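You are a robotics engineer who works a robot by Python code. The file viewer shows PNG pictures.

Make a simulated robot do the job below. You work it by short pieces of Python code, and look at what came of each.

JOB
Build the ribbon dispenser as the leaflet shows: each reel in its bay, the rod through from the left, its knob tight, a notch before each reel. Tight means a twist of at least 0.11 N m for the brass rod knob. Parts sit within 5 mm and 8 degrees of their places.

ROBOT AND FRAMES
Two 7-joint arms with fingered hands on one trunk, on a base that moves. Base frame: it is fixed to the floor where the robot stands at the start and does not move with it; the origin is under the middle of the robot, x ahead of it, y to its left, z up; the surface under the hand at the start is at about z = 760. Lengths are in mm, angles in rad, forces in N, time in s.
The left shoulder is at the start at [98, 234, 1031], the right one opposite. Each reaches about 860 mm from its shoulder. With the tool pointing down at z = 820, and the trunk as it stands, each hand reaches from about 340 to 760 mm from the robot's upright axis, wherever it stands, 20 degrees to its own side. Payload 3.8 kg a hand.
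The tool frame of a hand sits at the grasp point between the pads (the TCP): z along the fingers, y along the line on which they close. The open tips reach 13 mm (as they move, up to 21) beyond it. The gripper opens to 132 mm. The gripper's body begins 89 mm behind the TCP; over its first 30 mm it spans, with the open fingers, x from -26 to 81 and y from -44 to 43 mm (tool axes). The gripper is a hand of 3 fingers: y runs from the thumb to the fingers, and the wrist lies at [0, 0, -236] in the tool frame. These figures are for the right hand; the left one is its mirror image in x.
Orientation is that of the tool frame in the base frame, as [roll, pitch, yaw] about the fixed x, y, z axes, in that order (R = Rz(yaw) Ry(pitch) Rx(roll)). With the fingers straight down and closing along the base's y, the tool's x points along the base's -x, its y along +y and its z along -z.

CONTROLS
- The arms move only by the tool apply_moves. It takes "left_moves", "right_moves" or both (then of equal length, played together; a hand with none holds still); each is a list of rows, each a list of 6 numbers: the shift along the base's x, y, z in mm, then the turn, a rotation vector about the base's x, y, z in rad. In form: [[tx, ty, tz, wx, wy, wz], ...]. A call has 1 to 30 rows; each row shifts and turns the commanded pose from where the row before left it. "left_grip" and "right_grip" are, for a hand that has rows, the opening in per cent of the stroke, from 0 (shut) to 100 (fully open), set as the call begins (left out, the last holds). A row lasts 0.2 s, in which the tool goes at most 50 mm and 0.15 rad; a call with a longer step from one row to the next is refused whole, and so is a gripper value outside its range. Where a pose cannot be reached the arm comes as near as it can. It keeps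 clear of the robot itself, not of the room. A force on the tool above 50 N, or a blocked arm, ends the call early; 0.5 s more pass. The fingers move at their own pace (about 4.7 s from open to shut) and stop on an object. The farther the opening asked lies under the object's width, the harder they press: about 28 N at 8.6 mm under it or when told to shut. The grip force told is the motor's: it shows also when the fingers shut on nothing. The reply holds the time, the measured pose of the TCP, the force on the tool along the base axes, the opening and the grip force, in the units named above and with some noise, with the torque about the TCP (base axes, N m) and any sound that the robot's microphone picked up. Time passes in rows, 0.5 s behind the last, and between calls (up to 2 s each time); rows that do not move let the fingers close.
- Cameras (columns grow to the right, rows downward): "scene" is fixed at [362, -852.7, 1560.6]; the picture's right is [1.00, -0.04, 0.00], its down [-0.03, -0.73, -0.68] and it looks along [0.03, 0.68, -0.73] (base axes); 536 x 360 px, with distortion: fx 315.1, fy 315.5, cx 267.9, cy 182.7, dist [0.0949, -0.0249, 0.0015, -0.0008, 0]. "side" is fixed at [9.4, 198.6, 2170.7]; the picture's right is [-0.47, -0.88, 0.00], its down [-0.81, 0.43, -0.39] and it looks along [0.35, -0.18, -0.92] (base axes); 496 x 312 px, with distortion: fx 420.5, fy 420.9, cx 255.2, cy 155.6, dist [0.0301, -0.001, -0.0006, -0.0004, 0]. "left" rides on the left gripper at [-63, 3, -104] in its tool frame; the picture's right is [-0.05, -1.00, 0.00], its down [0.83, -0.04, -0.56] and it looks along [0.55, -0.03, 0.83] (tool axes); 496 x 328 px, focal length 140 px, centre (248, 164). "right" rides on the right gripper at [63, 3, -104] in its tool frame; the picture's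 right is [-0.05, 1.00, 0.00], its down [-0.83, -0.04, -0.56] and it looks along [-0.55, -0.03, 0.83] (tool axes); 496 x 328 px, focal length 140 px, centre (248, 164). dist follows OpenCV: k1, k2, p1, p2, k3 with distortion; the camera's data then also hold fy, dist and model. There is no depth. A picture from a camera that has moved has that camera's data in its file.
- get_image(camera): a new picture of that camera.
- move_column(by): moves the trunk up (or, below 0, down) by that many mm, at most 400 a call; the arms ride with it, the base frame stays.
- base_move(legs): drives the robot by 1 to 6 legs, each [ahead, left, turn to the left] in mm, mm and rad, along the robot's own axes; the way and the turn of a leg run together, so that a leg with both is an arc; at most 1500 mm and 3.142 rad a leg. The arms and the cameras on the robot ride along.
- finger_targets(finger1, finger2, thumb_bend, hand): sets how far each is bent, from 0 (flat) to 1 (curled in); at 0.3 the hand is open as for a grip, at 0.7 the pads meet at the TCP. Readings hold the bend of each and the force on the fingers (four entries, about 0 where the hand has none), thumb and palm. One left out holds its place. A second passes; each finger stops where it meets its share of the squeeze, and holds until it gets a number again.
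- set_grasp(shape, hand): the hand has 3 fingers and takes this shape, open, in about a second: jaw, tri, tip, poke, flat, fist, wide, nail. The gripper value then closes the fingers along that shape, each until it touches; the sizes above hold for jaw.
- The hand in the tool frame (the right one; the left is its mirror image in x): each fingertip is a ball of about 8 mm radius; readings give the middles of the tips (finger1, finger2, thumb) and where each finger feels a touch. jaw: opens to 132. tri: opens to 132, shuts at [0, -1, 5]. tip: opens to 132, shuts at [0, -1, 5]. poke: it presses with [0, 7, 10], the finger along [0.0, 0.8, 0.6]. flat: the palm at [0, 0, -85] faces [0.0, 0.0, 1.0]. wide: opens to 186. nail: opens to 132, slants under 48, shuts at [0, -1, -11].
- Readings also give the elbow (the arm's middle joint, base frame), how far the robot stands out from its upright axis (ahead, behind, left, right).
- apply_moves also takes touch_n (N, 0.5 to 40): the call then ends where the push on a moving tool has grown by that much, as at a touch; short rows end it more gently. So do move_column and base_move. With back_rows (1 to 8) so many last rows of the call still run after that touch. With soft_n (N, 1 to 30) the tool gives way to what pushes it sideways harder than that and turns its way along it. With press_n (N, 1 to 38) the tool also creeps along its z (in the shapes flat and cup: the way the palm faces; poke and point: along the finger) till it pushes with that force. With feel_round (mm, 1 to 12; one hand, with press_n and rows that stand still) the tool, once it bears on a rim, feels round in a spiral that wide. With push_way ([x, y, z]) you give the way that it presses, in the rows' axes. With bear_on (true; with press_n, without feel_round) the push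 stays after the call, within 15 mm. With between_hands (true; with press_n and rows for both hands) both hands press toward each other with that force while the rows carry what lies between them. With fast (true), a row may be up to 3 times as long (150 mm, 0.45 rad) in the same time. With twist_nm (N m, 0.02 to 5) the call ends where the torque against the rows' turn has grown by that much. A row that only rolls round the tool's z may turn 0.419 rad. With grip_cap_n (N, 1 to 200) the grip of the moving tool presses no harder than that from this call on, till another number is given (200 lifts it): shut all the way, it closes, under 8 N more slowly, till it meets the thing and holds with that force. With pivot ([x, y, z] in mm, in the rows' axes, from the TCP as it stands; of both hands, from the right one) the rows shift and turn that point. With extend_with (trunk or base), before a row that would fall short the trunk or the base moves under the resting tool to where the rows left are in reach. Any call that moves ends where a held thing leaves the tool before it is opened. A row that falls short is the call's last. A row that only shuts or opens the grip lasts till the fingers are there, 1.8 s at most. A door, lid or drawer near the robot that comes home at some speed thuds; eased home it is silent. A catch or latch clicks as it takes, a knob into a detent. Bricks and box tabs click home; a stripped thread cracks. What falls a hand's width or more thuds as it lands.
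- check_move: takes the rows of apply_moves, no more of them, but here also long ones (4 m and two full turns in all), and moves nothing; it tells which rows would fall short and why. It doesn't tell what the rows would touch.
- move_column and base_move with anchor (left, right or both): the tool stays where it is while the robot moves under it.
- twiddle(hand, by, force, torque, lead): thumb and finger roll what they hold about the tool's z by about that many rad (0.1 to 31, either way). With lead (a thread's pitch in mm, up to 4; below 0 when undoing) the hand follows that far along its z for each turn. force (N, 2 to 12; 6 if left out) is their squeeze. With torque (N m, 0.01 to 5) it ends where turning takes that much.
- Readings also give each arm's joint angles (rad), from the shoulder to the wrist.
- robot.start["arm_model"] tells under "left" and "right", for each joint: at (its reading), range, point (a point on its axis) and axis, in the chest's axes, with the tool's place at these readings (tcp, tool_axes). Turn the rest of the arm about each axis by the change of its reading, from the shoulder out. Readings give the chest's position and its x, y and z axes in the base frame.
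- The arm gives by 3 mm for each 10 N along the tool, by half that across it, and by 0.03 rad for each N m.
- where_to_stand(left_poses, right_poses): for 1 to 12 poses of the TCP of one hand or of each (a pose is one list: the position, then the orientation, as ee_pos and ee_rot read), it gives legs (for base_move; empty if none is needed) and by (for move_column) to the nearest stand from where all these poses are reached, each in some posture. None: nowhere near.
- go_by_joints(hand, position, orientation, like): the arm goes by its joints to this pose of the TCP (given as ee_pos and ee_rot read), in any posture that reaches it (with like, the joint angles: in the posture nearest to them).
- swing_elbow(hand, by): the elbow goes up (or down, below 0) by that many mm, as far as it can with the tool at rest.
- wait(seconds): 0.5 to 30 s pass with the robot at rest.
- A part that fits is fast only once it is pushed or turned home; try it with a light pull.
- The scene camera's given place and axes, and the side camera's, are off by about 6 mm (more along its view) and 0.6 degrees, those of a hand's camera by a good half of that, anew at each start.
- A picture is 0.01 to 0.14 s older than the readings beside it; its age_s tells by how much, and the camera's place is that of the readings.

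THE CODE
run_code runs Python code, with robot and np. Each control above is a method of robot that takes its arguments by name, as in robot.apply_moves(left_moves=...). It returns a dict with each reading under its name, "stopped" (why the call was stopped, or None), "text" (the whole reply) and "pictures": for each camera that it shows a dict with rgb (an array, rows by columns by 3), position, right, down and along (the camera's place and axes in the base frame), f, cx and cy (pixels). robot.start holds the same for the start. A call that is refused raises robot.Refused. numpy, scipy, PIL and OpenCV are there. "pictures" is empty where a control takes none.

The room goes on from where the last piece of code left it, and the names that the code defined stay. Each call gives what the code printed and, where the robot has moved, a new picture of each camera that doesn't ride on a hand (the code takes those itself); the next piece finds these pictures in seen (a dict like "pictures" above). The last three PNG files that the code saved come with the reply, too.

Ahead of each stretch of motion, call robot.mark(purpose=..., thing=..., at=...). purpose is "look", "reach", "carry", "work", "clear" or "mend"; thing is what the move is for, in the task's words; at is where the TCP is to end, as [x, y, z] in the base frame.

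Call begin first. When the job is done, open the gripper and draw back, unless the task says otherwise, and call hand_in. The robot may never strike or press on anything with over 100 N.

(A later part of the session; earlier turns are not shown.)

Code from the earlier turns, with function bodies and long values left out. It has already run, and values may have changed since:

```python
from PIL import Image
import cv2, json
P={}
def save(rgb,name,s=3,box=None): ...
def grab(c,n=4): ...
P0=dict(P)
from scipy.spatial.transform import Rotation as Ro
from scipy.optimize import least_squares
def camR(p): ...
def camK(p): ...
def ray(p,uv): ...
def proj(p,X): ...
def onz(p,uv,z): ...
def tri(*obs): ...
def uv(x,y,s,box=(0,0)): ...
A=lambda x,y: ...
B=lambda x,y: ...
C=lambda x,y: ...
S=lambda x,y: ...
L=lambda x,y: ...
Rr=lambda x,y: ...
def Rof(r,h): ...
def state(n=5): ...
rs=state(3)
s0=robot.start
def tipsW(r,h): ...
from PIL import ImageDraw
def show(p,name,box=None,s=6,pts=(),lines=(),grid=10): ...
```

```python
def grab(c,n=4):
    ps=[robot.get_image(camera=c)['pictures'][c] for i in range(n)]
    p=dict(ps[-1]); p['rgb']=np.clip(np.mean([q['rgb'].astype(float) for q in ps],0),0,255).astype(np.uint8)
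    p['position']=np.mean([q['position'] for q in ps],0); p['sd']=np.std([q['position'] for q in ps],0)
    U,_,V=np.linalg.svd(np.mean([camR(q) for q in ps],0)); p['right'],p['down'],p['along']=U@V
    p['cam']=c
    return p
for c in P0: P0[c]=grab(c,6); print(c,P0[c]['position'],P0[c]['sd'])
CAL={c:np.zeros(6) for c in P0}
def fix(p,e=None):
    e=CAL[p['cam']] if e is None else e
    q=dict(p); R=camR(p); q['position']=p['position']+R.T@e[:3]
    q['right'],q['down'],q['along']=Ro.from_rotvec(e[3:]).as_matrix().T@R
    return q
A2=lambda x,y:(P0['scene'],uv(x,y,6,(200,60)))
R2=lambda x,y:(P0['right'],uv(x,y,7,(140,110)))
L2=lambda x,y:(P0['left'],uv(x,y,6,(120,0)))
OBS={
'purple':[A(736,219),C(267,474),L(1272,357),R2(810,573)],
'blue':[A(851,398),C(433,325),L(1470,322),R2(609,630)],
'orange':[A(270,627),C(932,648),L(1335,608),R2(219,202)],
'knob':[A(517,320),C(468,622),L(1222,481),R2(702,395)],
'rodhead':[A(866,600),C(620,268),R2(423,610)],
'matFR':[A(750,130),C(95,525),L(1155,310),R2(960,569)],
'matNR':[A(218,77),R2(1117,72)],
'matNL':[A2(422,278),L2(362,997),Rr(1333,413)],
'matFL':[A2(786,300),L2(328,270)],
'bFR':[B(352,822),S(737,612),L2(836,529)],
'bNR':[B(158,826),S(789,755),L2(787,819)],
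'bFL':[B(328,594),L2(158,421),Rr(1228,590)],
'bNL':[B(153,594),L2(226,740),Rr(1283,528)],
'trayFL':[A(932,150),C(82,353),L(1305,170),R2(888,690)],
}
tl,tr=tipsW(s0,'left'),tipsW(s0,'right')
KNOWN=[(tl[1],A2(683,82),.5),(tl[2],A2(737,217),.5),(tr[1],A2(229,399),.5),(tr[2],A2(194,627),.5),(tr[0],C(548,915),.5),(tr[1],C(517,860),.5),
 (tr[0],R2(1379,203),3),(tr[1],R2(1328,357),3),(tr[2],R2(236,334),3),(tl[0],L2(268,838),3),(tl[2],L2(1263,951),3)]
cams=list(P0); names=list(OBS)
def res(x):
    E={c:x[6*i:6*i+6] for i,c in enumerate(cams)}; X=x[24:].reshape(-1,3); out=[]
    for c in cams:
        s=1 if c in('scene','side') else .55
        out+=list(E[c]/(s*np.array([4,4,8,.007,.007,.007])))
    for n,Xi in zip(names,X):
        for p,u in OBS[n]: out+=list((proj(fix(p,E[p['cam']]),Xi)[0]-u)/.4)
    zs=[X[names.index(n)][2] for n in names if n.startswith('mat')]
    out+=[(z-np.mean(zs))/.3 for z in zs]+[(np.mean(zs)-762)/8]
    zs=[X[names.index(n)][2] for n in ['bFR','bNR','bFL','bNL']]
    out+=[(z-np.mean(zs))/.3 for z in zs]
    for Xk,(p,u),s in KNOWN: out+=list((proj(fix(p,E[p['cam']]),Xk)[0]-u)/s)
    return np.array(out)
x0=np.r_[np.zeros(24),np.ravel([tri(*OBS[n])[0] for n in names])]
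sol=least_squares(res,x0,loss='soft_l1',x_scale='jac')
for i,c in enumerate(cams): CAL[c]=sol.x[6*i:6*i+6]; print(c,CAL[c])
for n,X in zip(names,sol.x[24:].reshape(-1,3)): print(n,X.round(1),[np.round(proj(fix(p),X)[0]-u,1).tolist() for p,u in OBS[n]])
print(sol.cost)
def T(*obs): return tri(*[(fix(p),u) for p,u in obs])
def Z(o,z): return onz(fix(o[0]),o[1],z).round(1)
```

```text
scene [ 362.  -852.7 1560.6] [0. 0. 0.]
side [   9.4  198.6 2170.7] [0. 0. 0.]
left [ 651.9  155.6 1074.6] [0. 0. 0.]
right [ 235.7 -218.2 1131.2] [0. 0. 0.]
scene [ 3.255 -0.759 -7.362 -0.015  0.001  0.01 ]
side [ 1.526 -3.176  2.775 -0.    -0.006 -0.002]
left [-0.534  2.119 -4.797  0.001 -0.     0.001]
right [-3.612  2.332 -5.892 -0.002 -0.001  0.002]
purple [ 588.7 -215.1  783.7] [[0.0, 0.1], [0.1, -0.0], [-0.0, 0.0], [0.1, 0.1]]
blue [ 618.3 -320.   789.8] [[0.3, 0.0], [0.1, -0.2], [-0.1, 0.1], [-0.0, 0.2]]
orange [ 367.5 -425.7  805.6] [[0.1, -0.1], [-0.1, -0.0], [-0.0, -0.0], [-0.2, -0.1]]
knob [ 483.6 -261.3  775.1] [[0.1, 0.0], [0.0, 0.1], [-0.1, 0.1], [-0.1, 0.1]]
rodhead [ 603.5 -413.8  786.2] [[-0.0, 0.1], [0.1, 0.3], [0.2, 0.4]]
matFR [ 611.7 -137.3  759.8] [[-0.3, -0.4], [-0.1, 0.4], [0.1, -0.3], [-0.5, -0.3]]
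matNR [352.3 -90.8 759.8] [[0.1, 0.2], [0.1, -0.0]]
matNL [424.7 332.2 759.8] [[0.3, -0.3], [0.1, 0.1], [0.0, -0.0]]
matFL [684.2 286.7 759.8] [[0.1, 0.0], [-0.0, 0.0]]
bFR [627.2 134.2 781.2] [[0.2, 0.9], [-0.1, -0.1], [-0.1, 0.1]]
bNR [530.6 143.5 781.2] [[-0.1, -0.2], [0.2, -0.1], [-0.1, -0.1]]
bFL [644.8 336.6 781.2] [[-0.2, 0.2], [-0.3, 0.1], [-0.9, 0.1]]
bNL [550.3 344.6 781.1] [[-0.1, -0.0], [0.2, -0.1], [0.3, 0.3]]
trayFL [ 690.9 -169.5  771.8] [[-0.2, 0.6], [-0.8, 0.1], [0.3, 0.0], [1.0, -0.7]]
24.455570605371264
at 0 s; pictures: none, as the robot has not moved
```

```python
def rect(p,O,U,V,ur,vr,s=5,name=None,grid=10,marks=(),interp=cv2.INTER_CUBIC,gain=1):
    # picture: columns along U (ur), rows along V (vr)
    O,U,V=map(lambda a:np.asarray(a,float),(O,U,V))
    us=np.arange(ur[0],ur[1],1/s); vs=np.arange(vr[0],vr[1],1/s); uu,vv=np.meshgrid(us,vs)
    q=proj(fix(p),O+uu.reshape(-1,1)*U+vv.reshape(-1,1)*V).astype(np.float32)
    a=cv2.remap(p['rgb'],q[:,0].reshape(uu.shape),q[:,1].reshape(uu.shape),interp)
    if gain!=1: a=(255*(a/255.)**(1/gain)).astype(np.uint8)
    im=Image.fromarray(a); d=ImageDraw.Draw(im)
    if grid:
        for u in np.arange(np.ceil(ur[0]/grid)*grid,ur[1],grid):
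            d.text(((u-ur[0])*s+2,2),'%g'%u,fill=(0,255,0))
            for v in np.arange(np.ceil(vr[0]/grid)*grid,vr[1],grid):
                x,y=(u-ur[0])*s,(v-vr[0])*s; d.line([x-2,y,x+2,y],fill=(0,255,0)); d.line([x,y-2,x,y+2],fill=(0,255,0))
        for v in np.arange(np.ceil(vr[0]/grid)*grid,vr[1],grid): d.text((2,(v-vr[0])*s),'%g'%v,fill=(0,255,0))
    for m in marks: d.line([((u-ur[0])*s,(v-vr[0])*s) for u,v in m],fill=(0,255,255))
    if name: im.save(name)
    return im
def ax(deg): a=np.radians(deg); return np.array([np.cos(a),np.sin(a),0]),np.array([-np.sin(a),np.cos(a),0])
EZ=np.array([0,0,1.])
bn,bl=ax(-5.3); bO=np.array([588.2,239.7,781.2])
rect(P0['left'],bO,-bl,-bn,(-120,120),(-65,65),6,'a.png')
tn,tl_=ax(-9.7)
for n,o in dict(div1=(A(392,75),C(345,775),R2(962,300)),post1=(A(388,112),C(445,725),R2(848,335)),div2=(A(378,215),R2(728,300)),post2=(A(368,255),R2(605,305)),div3=(A(352,373),R2(490,285)),
  barL=(A(613,137),C(265,578),R2(878,518)),barR=(A(597,455),C(595,480),R2(532,488)),rodtip=(A(900,1095),C(980,168)),
  leafTR=(B(945,570),S(832,58)),leafTL=(B(820,88),S(52,272)),leafBR=(B(430,1055),S(935,515)),leafBL=(B(425,545),S(258,705)),
  tableNL=(A2(428,150),L(340,475))).items(): print(n,T(*o))
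print('yellow',Z(A(610,720),798))
TLc=T(B(820,88),S(52,272))[0];TRc=T(B(945,570),S(832,58))[0];BRc=T(B(430,1055),S(935,515))[0]
lU=(TRc-TLc);lW=np.linalg.norm(lU);lU/=lW;lV=BRc-TRc;lH=np.linalg.norm(lV);lV/=lH;print(lW,lH,lU,lV)
rect(P0['scene'],TLc,lU,lV,(0,lW),(0,lH),3,'b.png',grid=0)
rect(P0['left'],TLc,lU,lV,(0,lW),(lH*.6,lH),3.5,'c.png',grid=0);
```

```text
div1 (array([ 426.807, -157.587,  821.994]), [8.1, 5.8, 11.5])
post1 (array([ 422.067, -201.338,  845.128]), [7.2, 4.0, 8.3])
div2 (array([ 416.426, -240.219,  820.938]), [6.4, 6.4])
post2 (array([ 406.837, -280.969,  842.352]), [8.9, 8.9])
div3 (array([ 400.915, -326.026,  826.084]), [4.5, 4.5])
barL (array([ 534.174, -182.895,  806.07 ]), [1.1, 0.8, 1.7])
barR (array([ 510.843, -342.279,  794.468]), [6.2, 0.8, 5.5])
rodtip (array([ 573.39 , -596.284,  781.813]), [0.5, 0.5])
leafTR (array([ 789.744,  -34.408, 1024.903]), [0.0, 0.0])
leafTL (array([ 859.849,  380.01 , 1021.067]), [0.5, 0.5])
leafBR (array([642.398,  -1.869, 754.241]), [1.8, 1.8])
leafBL (array([713.129, 408.224, 764.123]), [1.2, 1.2])
tableNL (array([437.434, 511.516, 754.39 ]), [0.6, 0.6])
yellow [ 493.4 -466.2  798. ]
420.3236780892278 309.88367263666413 [-0.167 -0.986  0.009] [-0.475  0.105 -0.873]
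at 0 s; pictures: a.png, b.png, c.png
```

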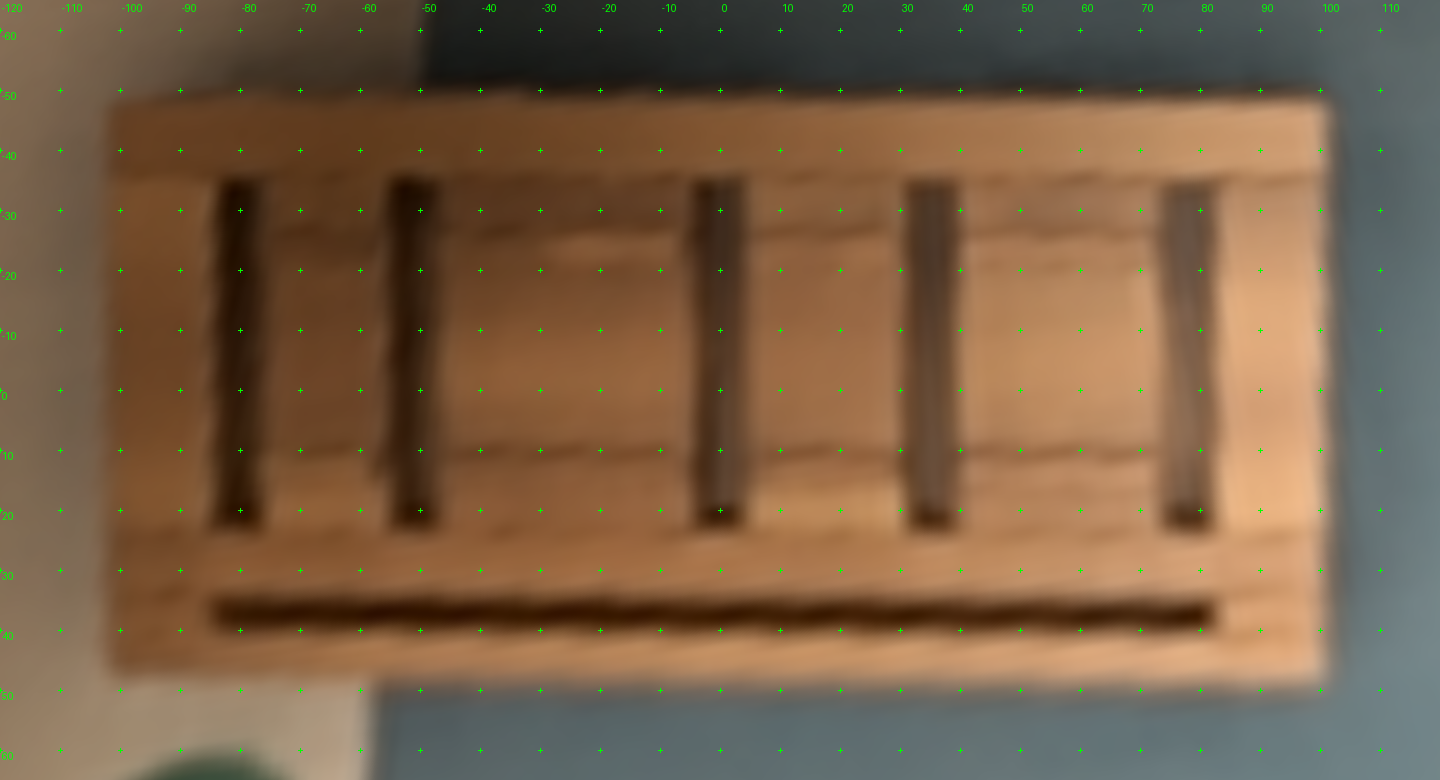

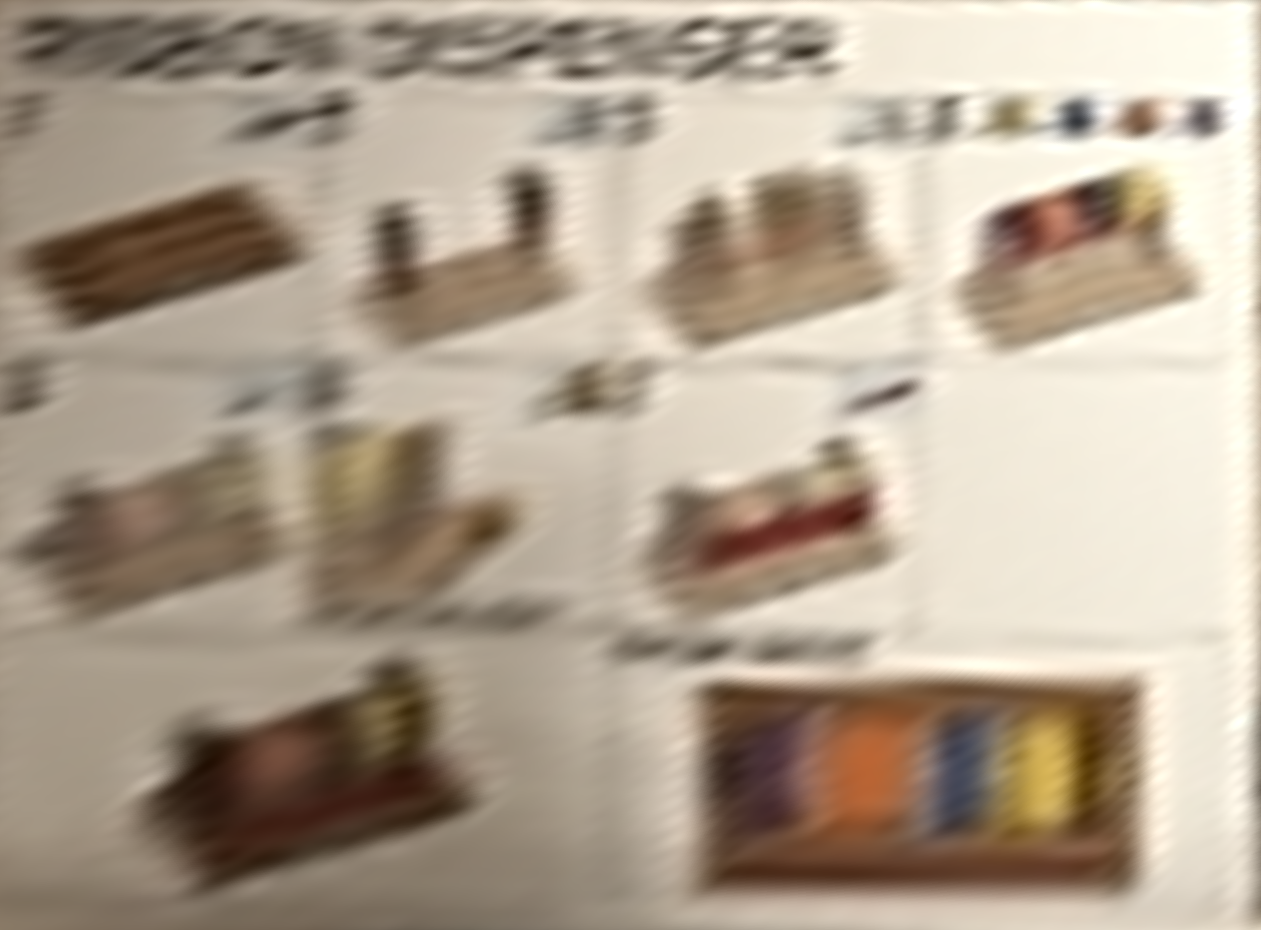

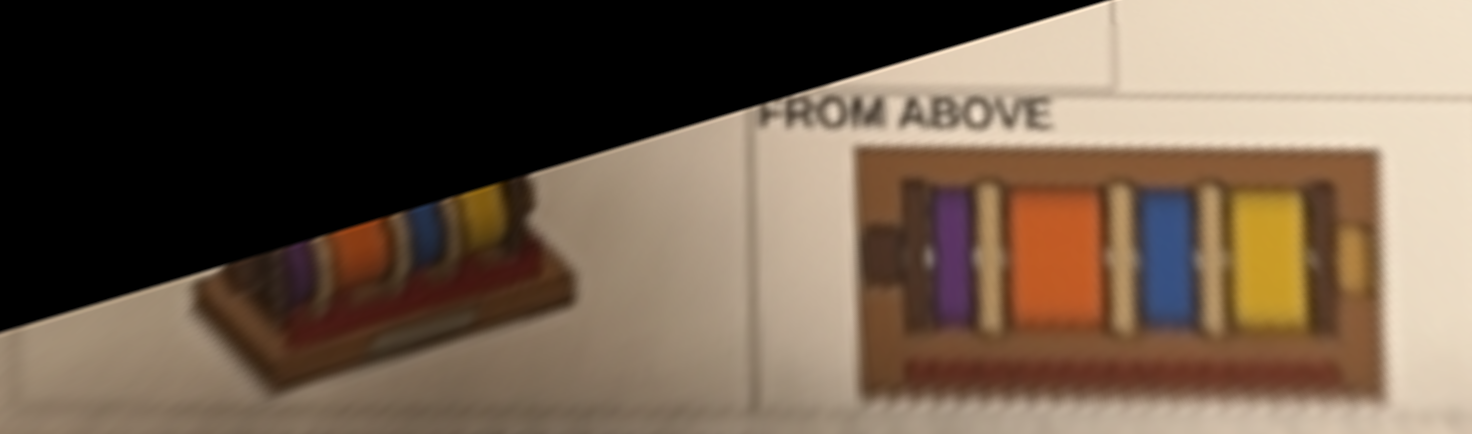

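```python
def NL(X): X=np.asarray(X); return np.array([X@tn,X@tl_,X[2]]).round(1)
def W(n,l,z): return n*tn+l*tl_+z*EZ
print('door floor',NL(Z(A2(0,697),0)),NL(Z(A2(298,724),0)),NL(Z(Rr(1075,280),0)),NL(Z(Rr(1215,10),0)))
print('table edge',NL(Z(A2(255,958),758)),NL(Z(A2(428,150),758)),NL(Z(Rr(280,268),758)))
show(P0['side'],'a.png',None,3); show(P0['scene'],'b.png',(40,0,420,330),4)
# finger joints in tool frame
def onplane(p,u,O,N):
    q=fix(p); v=ray(q,u); return q['position']+v*((O-q['position'])@N)/(v@N)
Rt=Rof(s0,'right'); pt=np.array(s0['right_ee_pos'])
for nm,o,x in [('th dist',R2(168,357),8),('th mid',R2(132,537),9.5),('f1 dist',Rr(1052,421),20),('f1 mid',Rr(1097,494),21.5)]:
    print(nm,(Rt.T@(onplane(*o,pt+Rt[:,0]*x,Rt[:,0])-pt)).round(1))
ims=[rect(P0['scene'],W(448,l,0),tn,-EZ,(-45,45),(-865,-755),6) for l in(-256,-214,-130)]
def cat(ims,name,vert=False):
    if vert:
        o=Image.new('RGB',(max(i.width for i in ims),sum(i.height for i in ims)));y=0
        for i in ims:o.paste(i,(0,y));y+=i.height
    else:
        o=Image.new('RGB',(sum(i.width for i in ims),max(i.height for i in ims)));x=0
        for i in ims:o.paste(i,(x,0));x+=i.width
    if name:o.save(name)
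    return o
cat(ims,'c.png');
```

```text
door floor [-151.9  634.8    0. ] [191.3 633.3   0. ] [313.7 632.3   0. ] [-136.5  642.9    0. ]
table edge [ 347.6 -218.7  758. ] [345.3 572.8 758. ] [ 348.7 -544.4  758. ]
th dist [  8.  -70.5 -14.8]
th mid [  9.5 -56.5 -47.3]
f1 dist [ 20.   70.7 -18.2]
f1 mid [ 21.5  58.5 -50.4]
at 0 s; pictures: a.png, b.png, c.png
```

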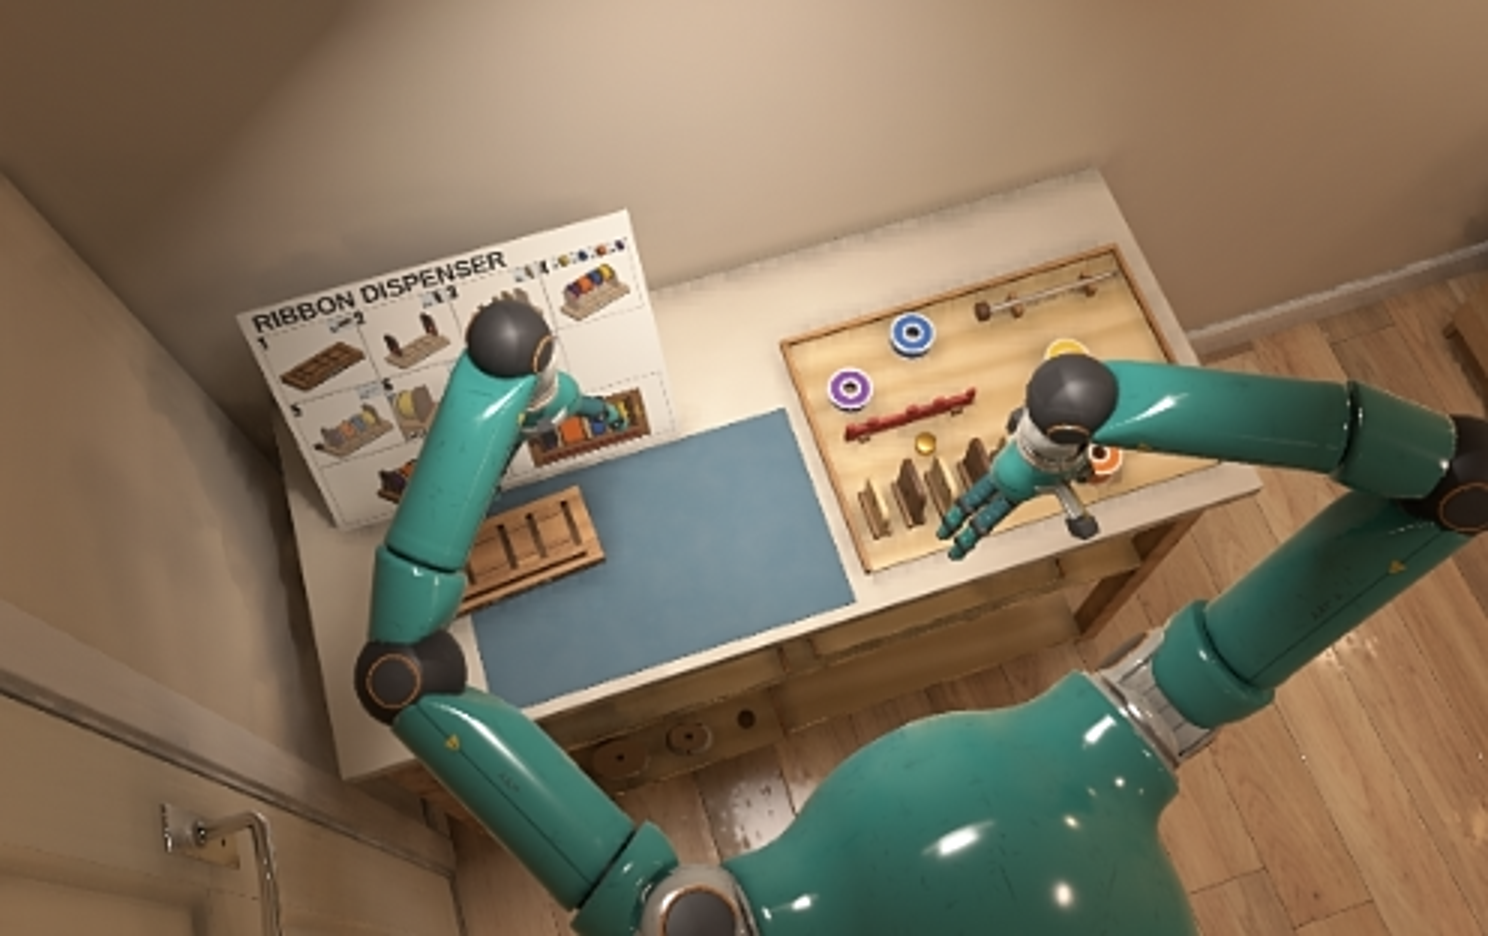

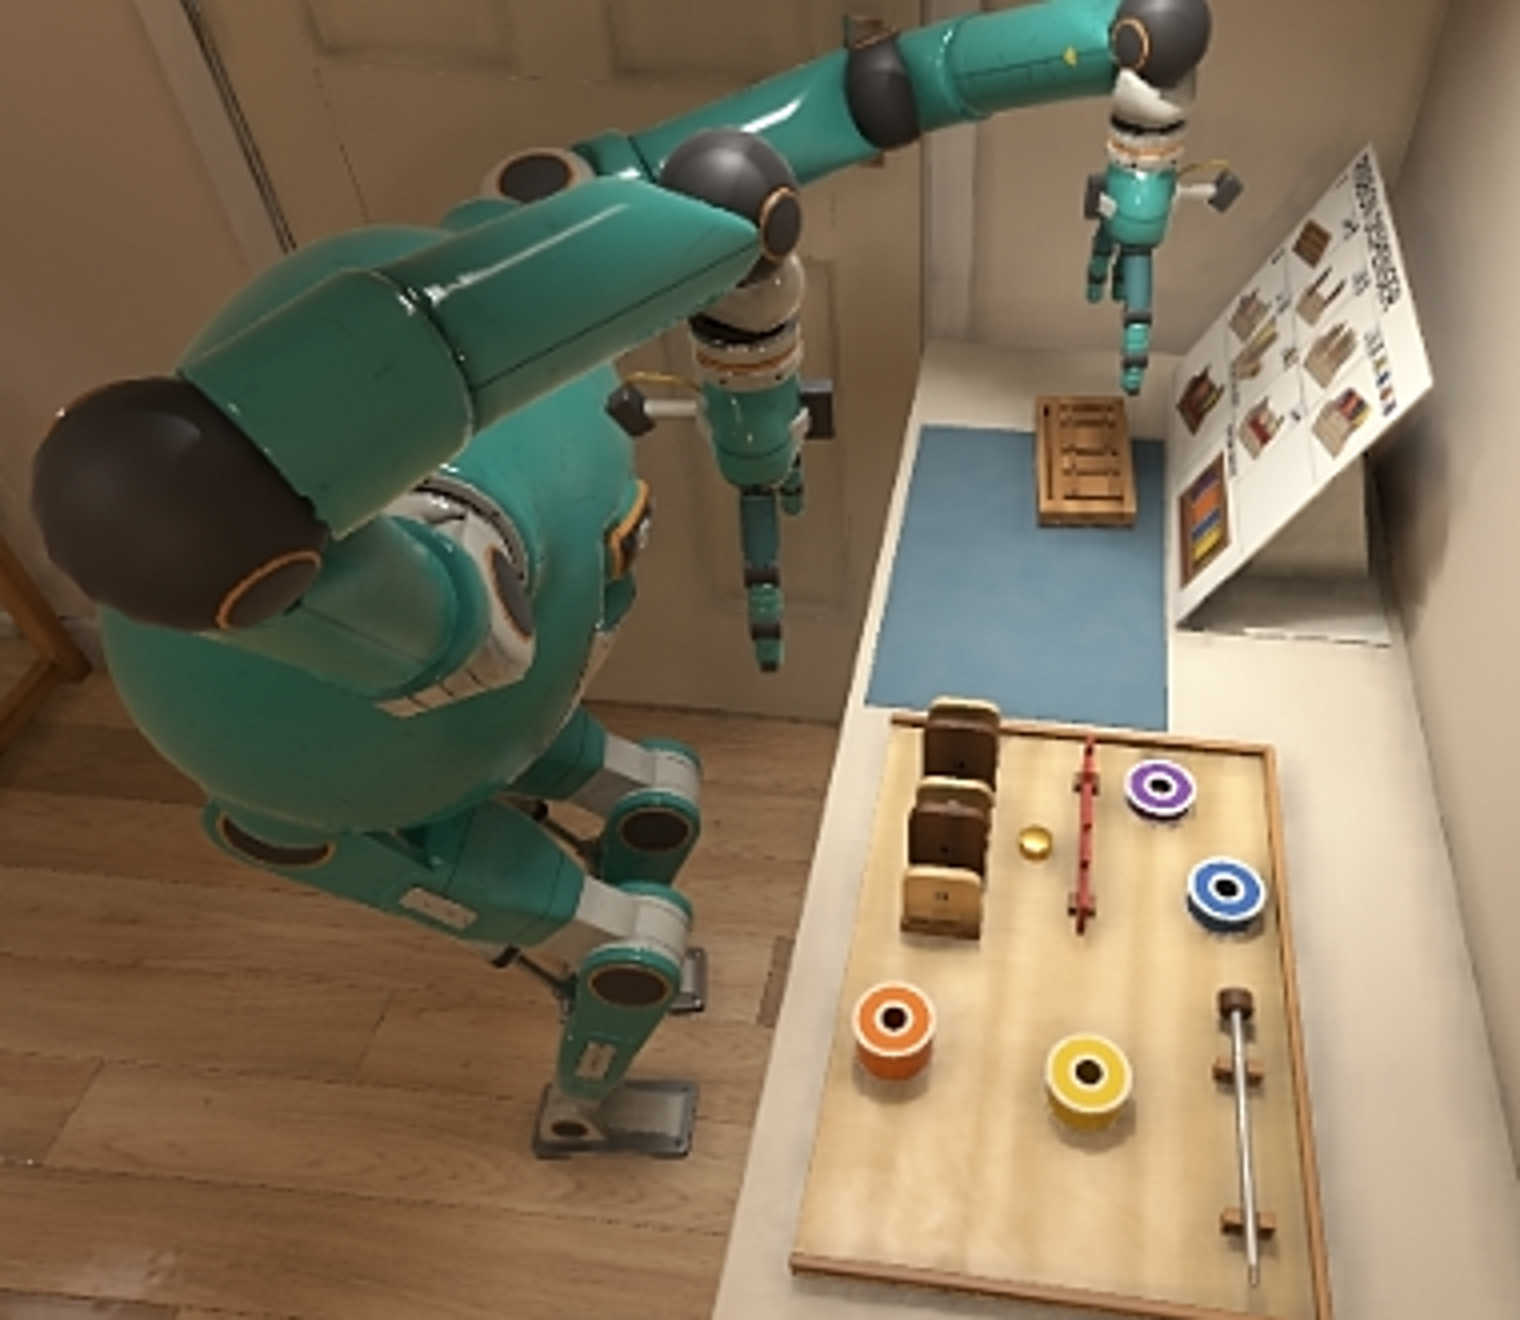

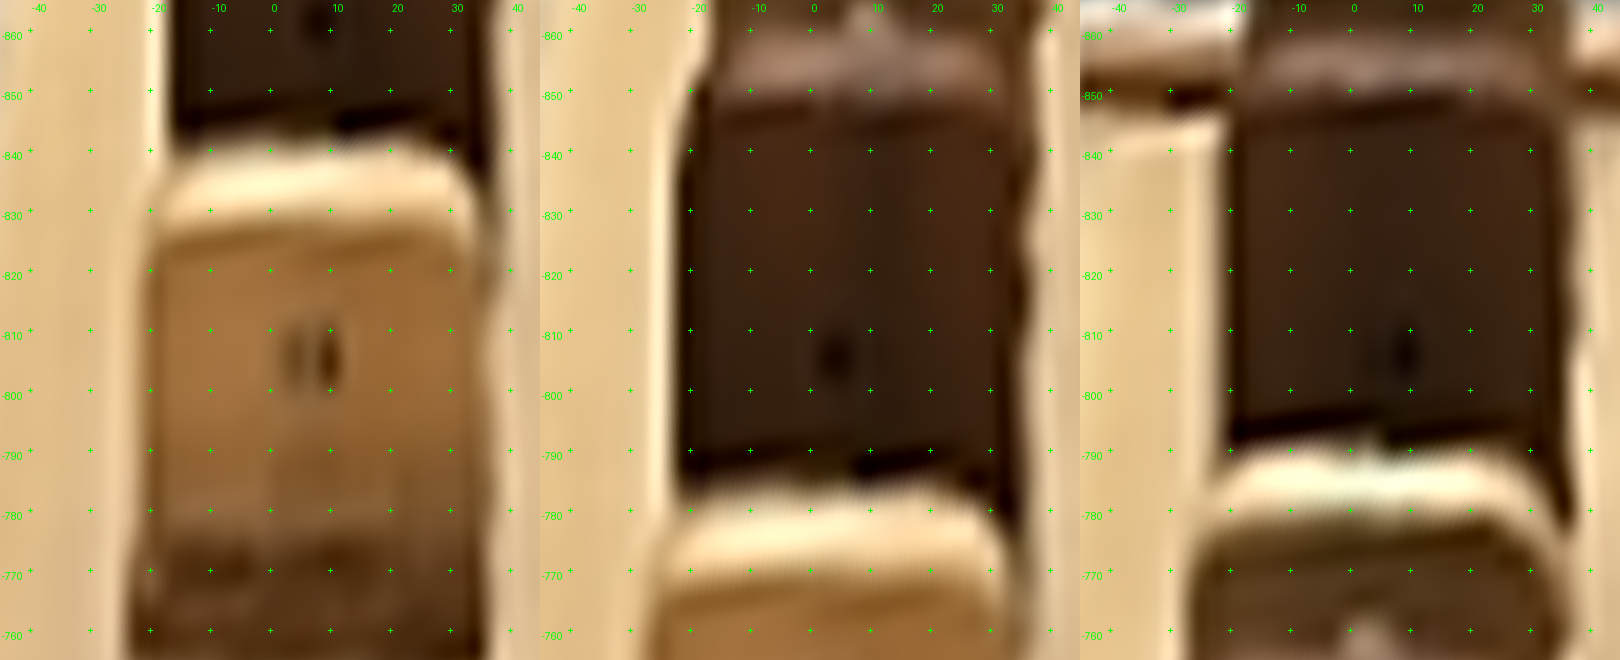

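```python
B3=lambda x,y:(P0['scene'],uv(x,y,4,(40,0)))
S3=lambda x,y:(P0['side'],uv(x,y,3))
print('knee R',T(B3(660,915),Rr(838,78),L(853,575)),'knee L',T(B3(668,768),Rr(1015,65),L(760,570)))
print('chest badge',T(B3(628,525),L(885,800)))
print('handle plate',NL(onplane(*S3(200,833),W(0,633,0),tl_)),[NL(Z(S3(262,820),z)) for z in (1000,1050)])
AM=robot.start['arm_model']
def fk(h,q):
    m=AM[h]; R=np.eye(3); t=np.zeros(3); pts=[]
    for i in range(7):
        p=np.array(m['point'][i]); a=np.array(m['axis'][i]); a=a/np.linalg.norm(a); pts.append(R@p+t)
        Ri=Ro.from_rotvec(a*(q[i]-m['at'][i])).as_matrix(); t=t+R@(p-Ri@p); R=R@Ri
    return R@np.array(m['tcp'])+t, R@np.array(m['tool_axes']).T, np.array(pts)
def chest(r): return np.array(r['chest position']),np.array(r['chest axes']).T
cp,cR=chest(s0); p,R,pts=fk('left',s0['left_joint angles']); print(cp+cR@p,cR@R,cp+pts@cR.T)
def ik(h,pos,Rw,ch,q0,w=.02):
    cp,cR=ch; lo,hi=np.array(AM[h]['range']).T; q0=np.clip(q0,lo+.011,hi-.011)
    def f(q):
        p,R,_=fk(h,q); return np.r_[(cp+cR@p-pos)/100,Ro.from_matrix(Rw.T@cR@R).as_rotvec(),w*(q-q0)]
    s=least_squares(f,q0,bounds=(lo+.01,hi-.01)); return s.x,np.linalg.norm(s.fun[:6])*100,cp+cR@fk(h,s.x)[2][3]
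def Rtool(z,cam,h='left'):
    z=np.asarray(z,float);z=z/np.linalg.norm(z); c=cam-z*(cam@z); c=c/np.linalg.norm(c); x=-c if h=='left' else c
    return np.c_[x,np.cross(z,x),z]
def stand(n,l,hd):
    Rz=Ro.from_euler('z',hd,degrees=True).as_matrix(); return W(n,l,0)+Rz@cp,Rz@cR
def dirv(bear,tilt): 
    b=np.radians(bear);t=np.radians(tilt); return np.sin(t)*(np.cos(b)*tn+np.sin(b)*tl_)-np.cos(t)*EZ
def simulate(h,seq,ch,q):
    q=np.array(q)
    for nm,pos,Rw in seq:
        p,R,_=fk(h,q); p=ch[0]+ch[1]@p; R=ch[1]@R; rv=Ro.from_matrix(Rw@R.T).as_rotvec()
        for s in np.linspace(0,1,7)[1:]:
            q,e,el=ik(h,p+(pos-p)*s,Ro.from_rotvec(rv*s).as_matrix()@R,ch,q)
        print(nm,q.round(2),round(e,1),NL(el))
ch=stand(80,-150,-9.7)
for cam in (tn,-tn+-.01*tl_):
  simulate('left',[('pick',W(453,-125,840),Rtool(-EZ,cam)),('place',W(539,415,845),Rtool(-EZ,cam)),('pick',W(453,-250,840),Rtool(-EZ,cam))],ch,s0['left_joint angles'])
simulate('left',[('pl',W(539,400,809),Rtool(dirv(90,20),-tl_)),('purple',W(616,-113,777),Rtool(dirv(-85,70),EZ)),('blue',W(663,-211,779),Rtool(dirv(-80,70),EZ)),('yellow',W(565,-376,780),Rtool(dirv(-50,70),EZ)),('orange',W(434,-358,785),Rtool(dirv(-60,70),EZ)),
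 ('rod',W(665,-370,785),Rtool(dirv(0,20),-tl_)),('ins',W(530,545,809),Rtool(dirv(0,20),-tl_))],ch,s0['left_joint angles'])
print(robot.check_move(left_moves=[[-150,-300,-100,0,0,0]]))
```

```text
knee R (array([112.957, -99.521, 486.933]), [23.3, 12.3, 32.5]) knee L (array([114.786,  87.186, 495.54 ]), [14.2, 7.7, 20.9])
chest badge (array([163.21 , -10.138, 898.994]), [2.8, 2.8])
handle plate [ 276.4  633.  1006.7] [array([ 272. ,  581.6, 1000. ]), array([ 259.5,  565.1, 1050. ])]
[589.114 152.321 970.74 ] [[-1.    -0.001 -0.001]
 [-0.001  1.     0.   ]
 [ 0.001  0.    -1.   ]] [[  68.348  173.8   1013.908]
 [  98.516  233.401 1031.136]
 [ 183.757  276.026 1047.839]
 [ 393.496  349.492 1096.529]
 [ 471.384  299.379 1133.572]
 [ 589.249  152.221 1207.025]
 [ 589.192  152.244 1151.993]]
pick [ 1.98  0.79 -1.11  2.15 -1.48  1.72  0.23] 0.0 [ 491.1  168.1 1030.8]
place [ 1.54  1.92 -1.13  1.5  -1.28  1.46 -1.55] 0.0 [ 241.7  392.  1105.2]
pick [ 2.15  0.44 -1.23  1.79 -1.5   1.65  0.26] 0.0 [ 499.2   44.4 1051.3]
pick [ 1.9   0.75 -1.01  2.14 -1.52  1.81 -2.9 ] 0.0 [ 491.6  162.7 1004.2]
place [ 2.71  1.79 -2.56  2.15 -2.29  1.48 -2.99] 115.0 [ 272.4  378.2 1125.5]
pick [ 2.56  0.49 -1.68  1.79 -1.17  1.2  -2.98] 0.0 [ 467.3   33.  1172. ]
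pl [ 1.58  1.86 -1.21  1.8  -1.69  1.46 -2.74] 0.0 [ 256.   391.2 1095.3]
purple [ 1.28  1.11 -0.93  1.7  -0.75  0.65 -2.9 ] 0.0 [381.9 310.2 907.7]
blue [ 1.5   0.88 -1.11  1.56 -0.89  0.45 -2.69] 0.0 [439.3 237.6 907.8]
yellow [ 2.09  0.4  -1.85  1.88 -0.08 -1.01 -2.75] 0.0 [ 498.9   41.5 1010.3]
orange [ 2.07  0.37 -1.89  2.21 -0.17 -1.22 -2.79] 0.0 [ 497.4   36.1 1001.1]
rod [ 2.58 -0.23 -2.56  0.61 -0.45  1.   -2.12] 0.2 [ 396.7 -150.5 1086.7]
ins [ 2.08  2.14 -1.91  1.6  -1.57  0.86 -2.99] 31.1 [ 169.8  398.8 1103.6]
{'stopped': None, 'text': 'every row is in reach\nleft fingertips at the last pose, as now bent (base frame): [[451.0, -74.0, 866.0], [427.0, -74.0, 866.0], [439.0, -223.0, 867.0]]', 'every row is in reach': '', 'left fingertips at the last pose, as now bent (base frame)': [[451.0, -74.0, 866.0], [427.0, -74.0, 866.0], [439.0, -223.0, 867.0]], 'pictures': {}}
at 0 s; pictures: scene, side
```

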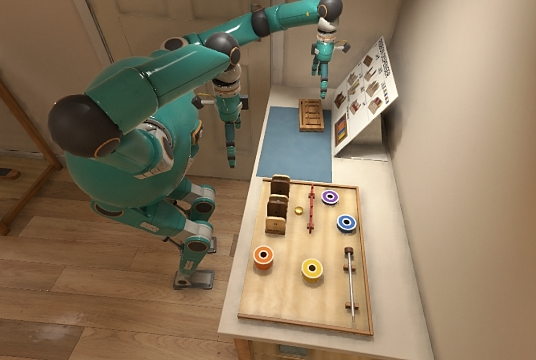

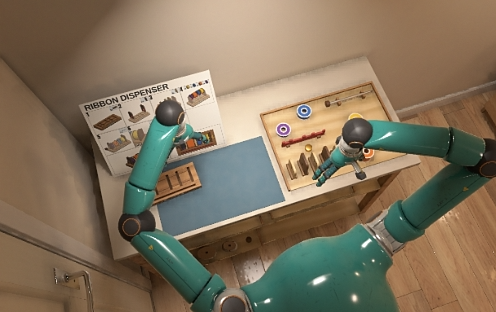

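```python
LOG=[]; last=s0
for h in('left','right'):
    p,R,_=fk(h,AM[h]['at']); p=cp+cR@p; R=cR@R; print(h,p,R.T@(P0[h]['position']-p),(camR(P0[h])@R).round(4).tolist())
def rep(r,hs=('left',)):
    global last; last=r; LOG.append({k:v for k,v in r.items() if k!='pictures'})
    print('t',r['time'],'stopped:',r['stopped'])
    std=set(s0.keys())
    for k,v in r.items():
        if k not in std: print('  ',k,':',v)
    for h in hs:
        print('  ',h,'NL',NL(r[h+'_ee_pos']),'xyz',r[h+'_ee_pos'],'rot',r[h+'_ee_rot'],'F',r[h+'_wrist_force'],'M',r[h+'_wrist_torque'],'w',r[h+'_width'],'g',r[h+'_grasp_force'])
        print('     tips',r[h+'_fingertips'],'ff',r[h+'_finger forces'],'bend',r[h+'_bend'],'q',r[h+'_joint angles'],'elbow',NL(r[h+'_elbow']))
    return r
def pose(h): return np.array(last[h+'_ee_pos']),Rof(last,h)
from scipy.ndimage import gaussian_filter1d
def path(start,way,n=None,v=40,w=.12,smooth=.06):
    # way: list of (pos,R); gives rows along a rounded path, eased in and out
    ps=[start]+list(way); c=[0]
    for (a,Ra),(b,Rb) in zip(ps,ps[1:]): c.append(c[-1]+max(np.linalg.norm(b-a)/v,Ro.from_matrix(Rb@Ra.T).magnitude()/w,1e-6))
    if n is None: n=int(np.ceil(c[-1]))+2
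    from scipy.spatial.transform import Slerp
    M=400; s=np.linspace(0,c[-1],M); X=np.array([np.interp(s,c,[p[0][i] for p in ps]) for i in range(3)]).T
    if len(way)>1 and smooth:
        E=np.r_[2*X[0]-X[:0:-1],X,2*X[-1]-X[-2::-1]]; X=gaussian_filter1d(E,smooth*M,axis=0)[M-1:2*M-1]
    sp=np.ones(n)
    if n>=4: sp[[0,-1]]=.33; sp[[1,-2]]=.75
    t=np.clip(np.r_[0,np.cumsum(sp)]/sp.sum()*c[-1],0,c[-1])
    Xs=np.array([np.interp(t,s,X[:,i]) for i in range(3)]).T; Rs=Slerp(c,Ro.from_matrix([p[1] for p in ps]))(t)
    return np.c_[np.diff(Xs,axis=0),(Rs[1:]*Rs[:-1].inv()).as_rotvec()].tolist()
RD=np.diag([-1.,1,-1])
lm=path(pose('left'),[(np.array([345,34,940.]),RD)]); rm=path(pose('right'),[(np.array([280,-340,1010.]),RD)],n=len(lm))
c=robot.check_move(left_moves=lm,right_moves=rm); print(c['text'])
if 'every row is in reach' in c['text']:
    robot.mark(purpose='reach',thing='first end post',at=W(453,-126,840).tolist())
    rep(robot.apply_moves(left_moves=lm,right_moves=rm,left_grip=20),('left','right'))
    P1={c:grab(c) for c in cams}; r1=last
    show(P1['left'],'a.png',None,3)
```

```text
left [589.118 151.9   970.637] [ -62.779    3.688 -103.958] [[-0.0524, -0.9986, -0.0015], [0.831, -0.0428, -0.5546], [0.5538, -0.0304, 0.8321]]
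right [ 298.718 -221.6   1027.373] [  62.971    3.406 -103.853] [[-0.0507, 0.9987, 0.0004], [-0.8305, -0.0419, -0.5554], [-0.5547, -0.0285, 0.8315]]
every row is in reach
left fingertips at the last pose, as now bent (base frame): [[356.0, 109.0, 935.0], [332.0, 109.0, 935.0], [344.0, -40.0, 936.0]]
right fingertips at the last pose, as now bent (base frame): [[267.0, -265.0, 1006.0], [291.0, -265.0, 1005.0], [279.0, -414.0, 1007.0]]
t 2.8 stopped: None
   left joints allow a turn about the tool's z of : [3.316, -2.967]
   right joints allow a turn about the tool's z of : [0.349, -5.585]
   left NL [333.   93.4 938.9] xyz [344.0, 36.0, 938.9] rot [3.14, 0.002, -3.141] F [-0.8, 0.1, 0.6] M [0.03, 0.01, 0.02] w 24.5 g 0.0
     tips [[-12.2, 20.9, 4.5], [12.5, 21.6, 4.8], [0.3, -21.3, 3.9]] ff [0.1, 0.1, 0.1, 0.0, 0.1, 0.0] bend [0.62, 0.62, 0.63] q [2.339, 0.92, -1.164, 2.162, -1.14, 1.641, 0.237] elbow [ 326.4  390.1 1143.7]
   right NL [ 332.  -285.9 1008.6] xyz [279.1, -337.8, 1008.6] rot [-3.141, 0.004, 3.141] F [-0.6, -0.9, 0.2] M [-0.01, -0.01, 0.01] w 131.9 g 0.0
     tips [[12.0, 73.9, 5.2], [-11.6, 73.8, 4.4], [0.6, -74.3, 3.6]] ff [0.0, 0.0, 0.0, 0.1, 0.0, 0.0] bend [0.3, 0.3, 0.3] q [-0.119, 1.805, 1.459, 2.229, -0.867, 2.009, 2.594] elbow [ 212.  -522.  1102.8]
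at 3 s; pictures: scene, side, a.png
```

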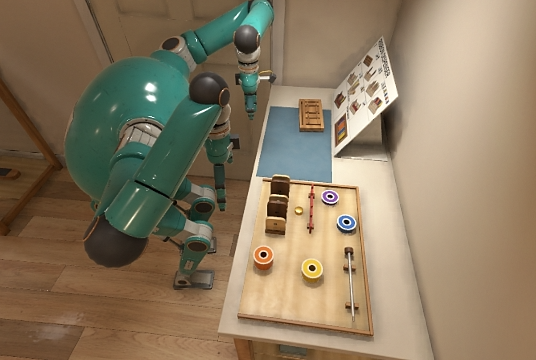

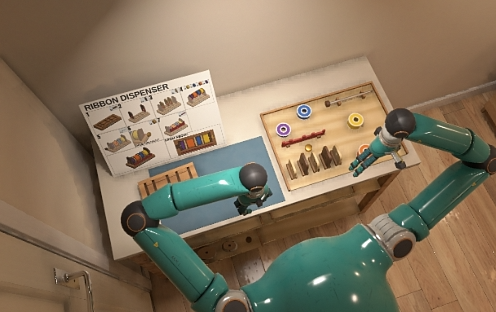

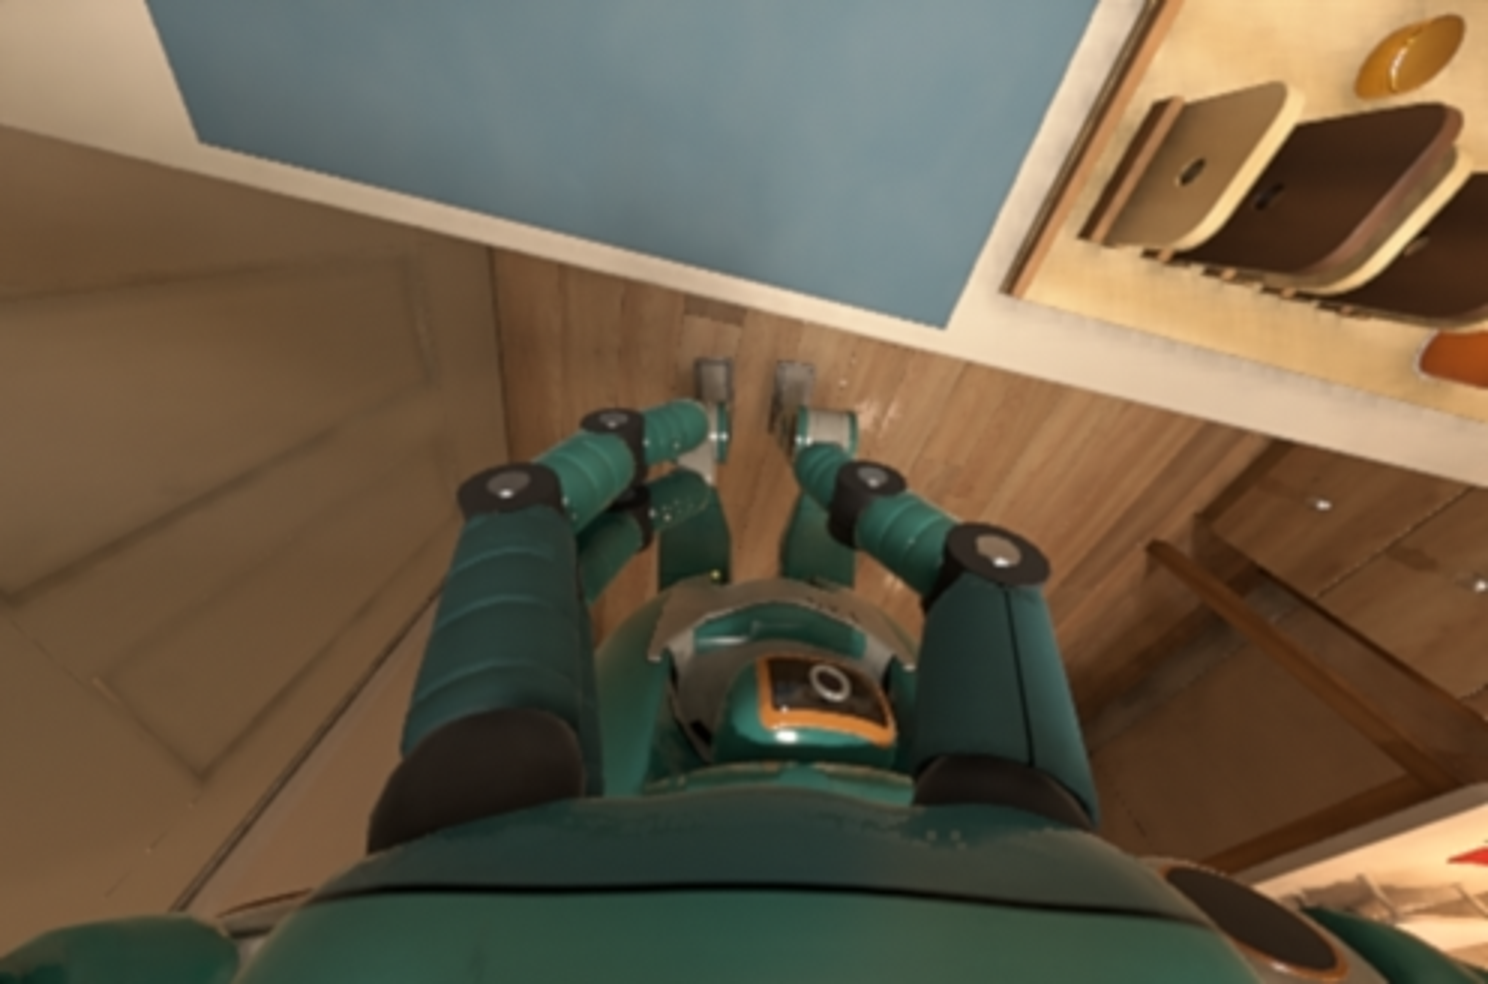

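```python
rect(P1['side'],TLc,lU,lV,(-5,lW+5),(-5,lH),3.4,'a.png',grid=0,interp=cv2.INTER_LANCZOS4)
show(P1['right'],'b.png',(180,100,440,260),6)
show(P1['side'],'c.png',(250,70,410,200),8)
OFF={'right':np.array([62.9,3.5,-103.9]),'left':np.array([-62.9,3.5,-103.9])}
def orth(M): U,_,V=np.linalg.svd(M); return U@V
RC={'left':orth(np.array([[-.0515,-.9987,0],[.8307,-.0428,-.555],[.5543,-.0286,.8318]])),'right':orth(np.array([[-.0515,.9987,0],[-.8307,-.0428,-.555],[-.5543,-.0286,.8318]]))}
def tcp_of(p):
    h=p['cam']; R=camR(p).T@RC[h]; return p['position']-R@OFF[h],R
for h in('left','right'):
    p,R=tcp_of(P1[h]); c=chest(last); pf,Rf,_=fk(h,last[h+'_joint angles']); print(p,Ro.from_matrix(R@RD.T).as_rotvec(),c[0]+c[1]@pf,Ro.from_matrix(c[1]@Rf@RD.T).as_rotvec())
print(last['chest position'],last['robot x, y, heading'],last['stands out'])
pt,Rt=tcp_of(P1['left'])
for nm,u,x in [('th dist',(872,475),-8),('th mid',(995,548),-9.5),('f1 dist',(613,420),-20),('f1 mid',(508,484),-21.5),('f1 tip',(685,424),-12),('th tip',(820,468),0)]:
    print(nm,(Rt.T@(onplane(P1['left'],uv(*u,3),pt+Rt[:,0]*x,Rt[:,0])-pt)).round(1))
```

```text
[342.884  36.752 938.711] [0.    0.    0.001] [344.406  36.656 939.518] [-0.    -0.002  0.001]
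[ 277.814 -338.706 1008.63 ] [-0.    -0.002  0.   ] [ 278.528 -338.492 1008.476] [ 0.001 -0.    -0.   ]
[51.3, -0.1, 1024.0] [-0.8, -0.5, 0.002] [458.0, 284.0, 393.0, 619.0]
th dist [ -8.  -32.2 -13.9]
th mid [ -9.5 -49.8 -43.7]
f1 dist [-20.   34.4 -13.3]
f1 mid [-21.5  44.4 -45.7]
f1 tip [-12.   19.1   3.8]
th tip [  0.  -22.    2.6]
at 3 s; pictures: a.png, b.png, c.png
```

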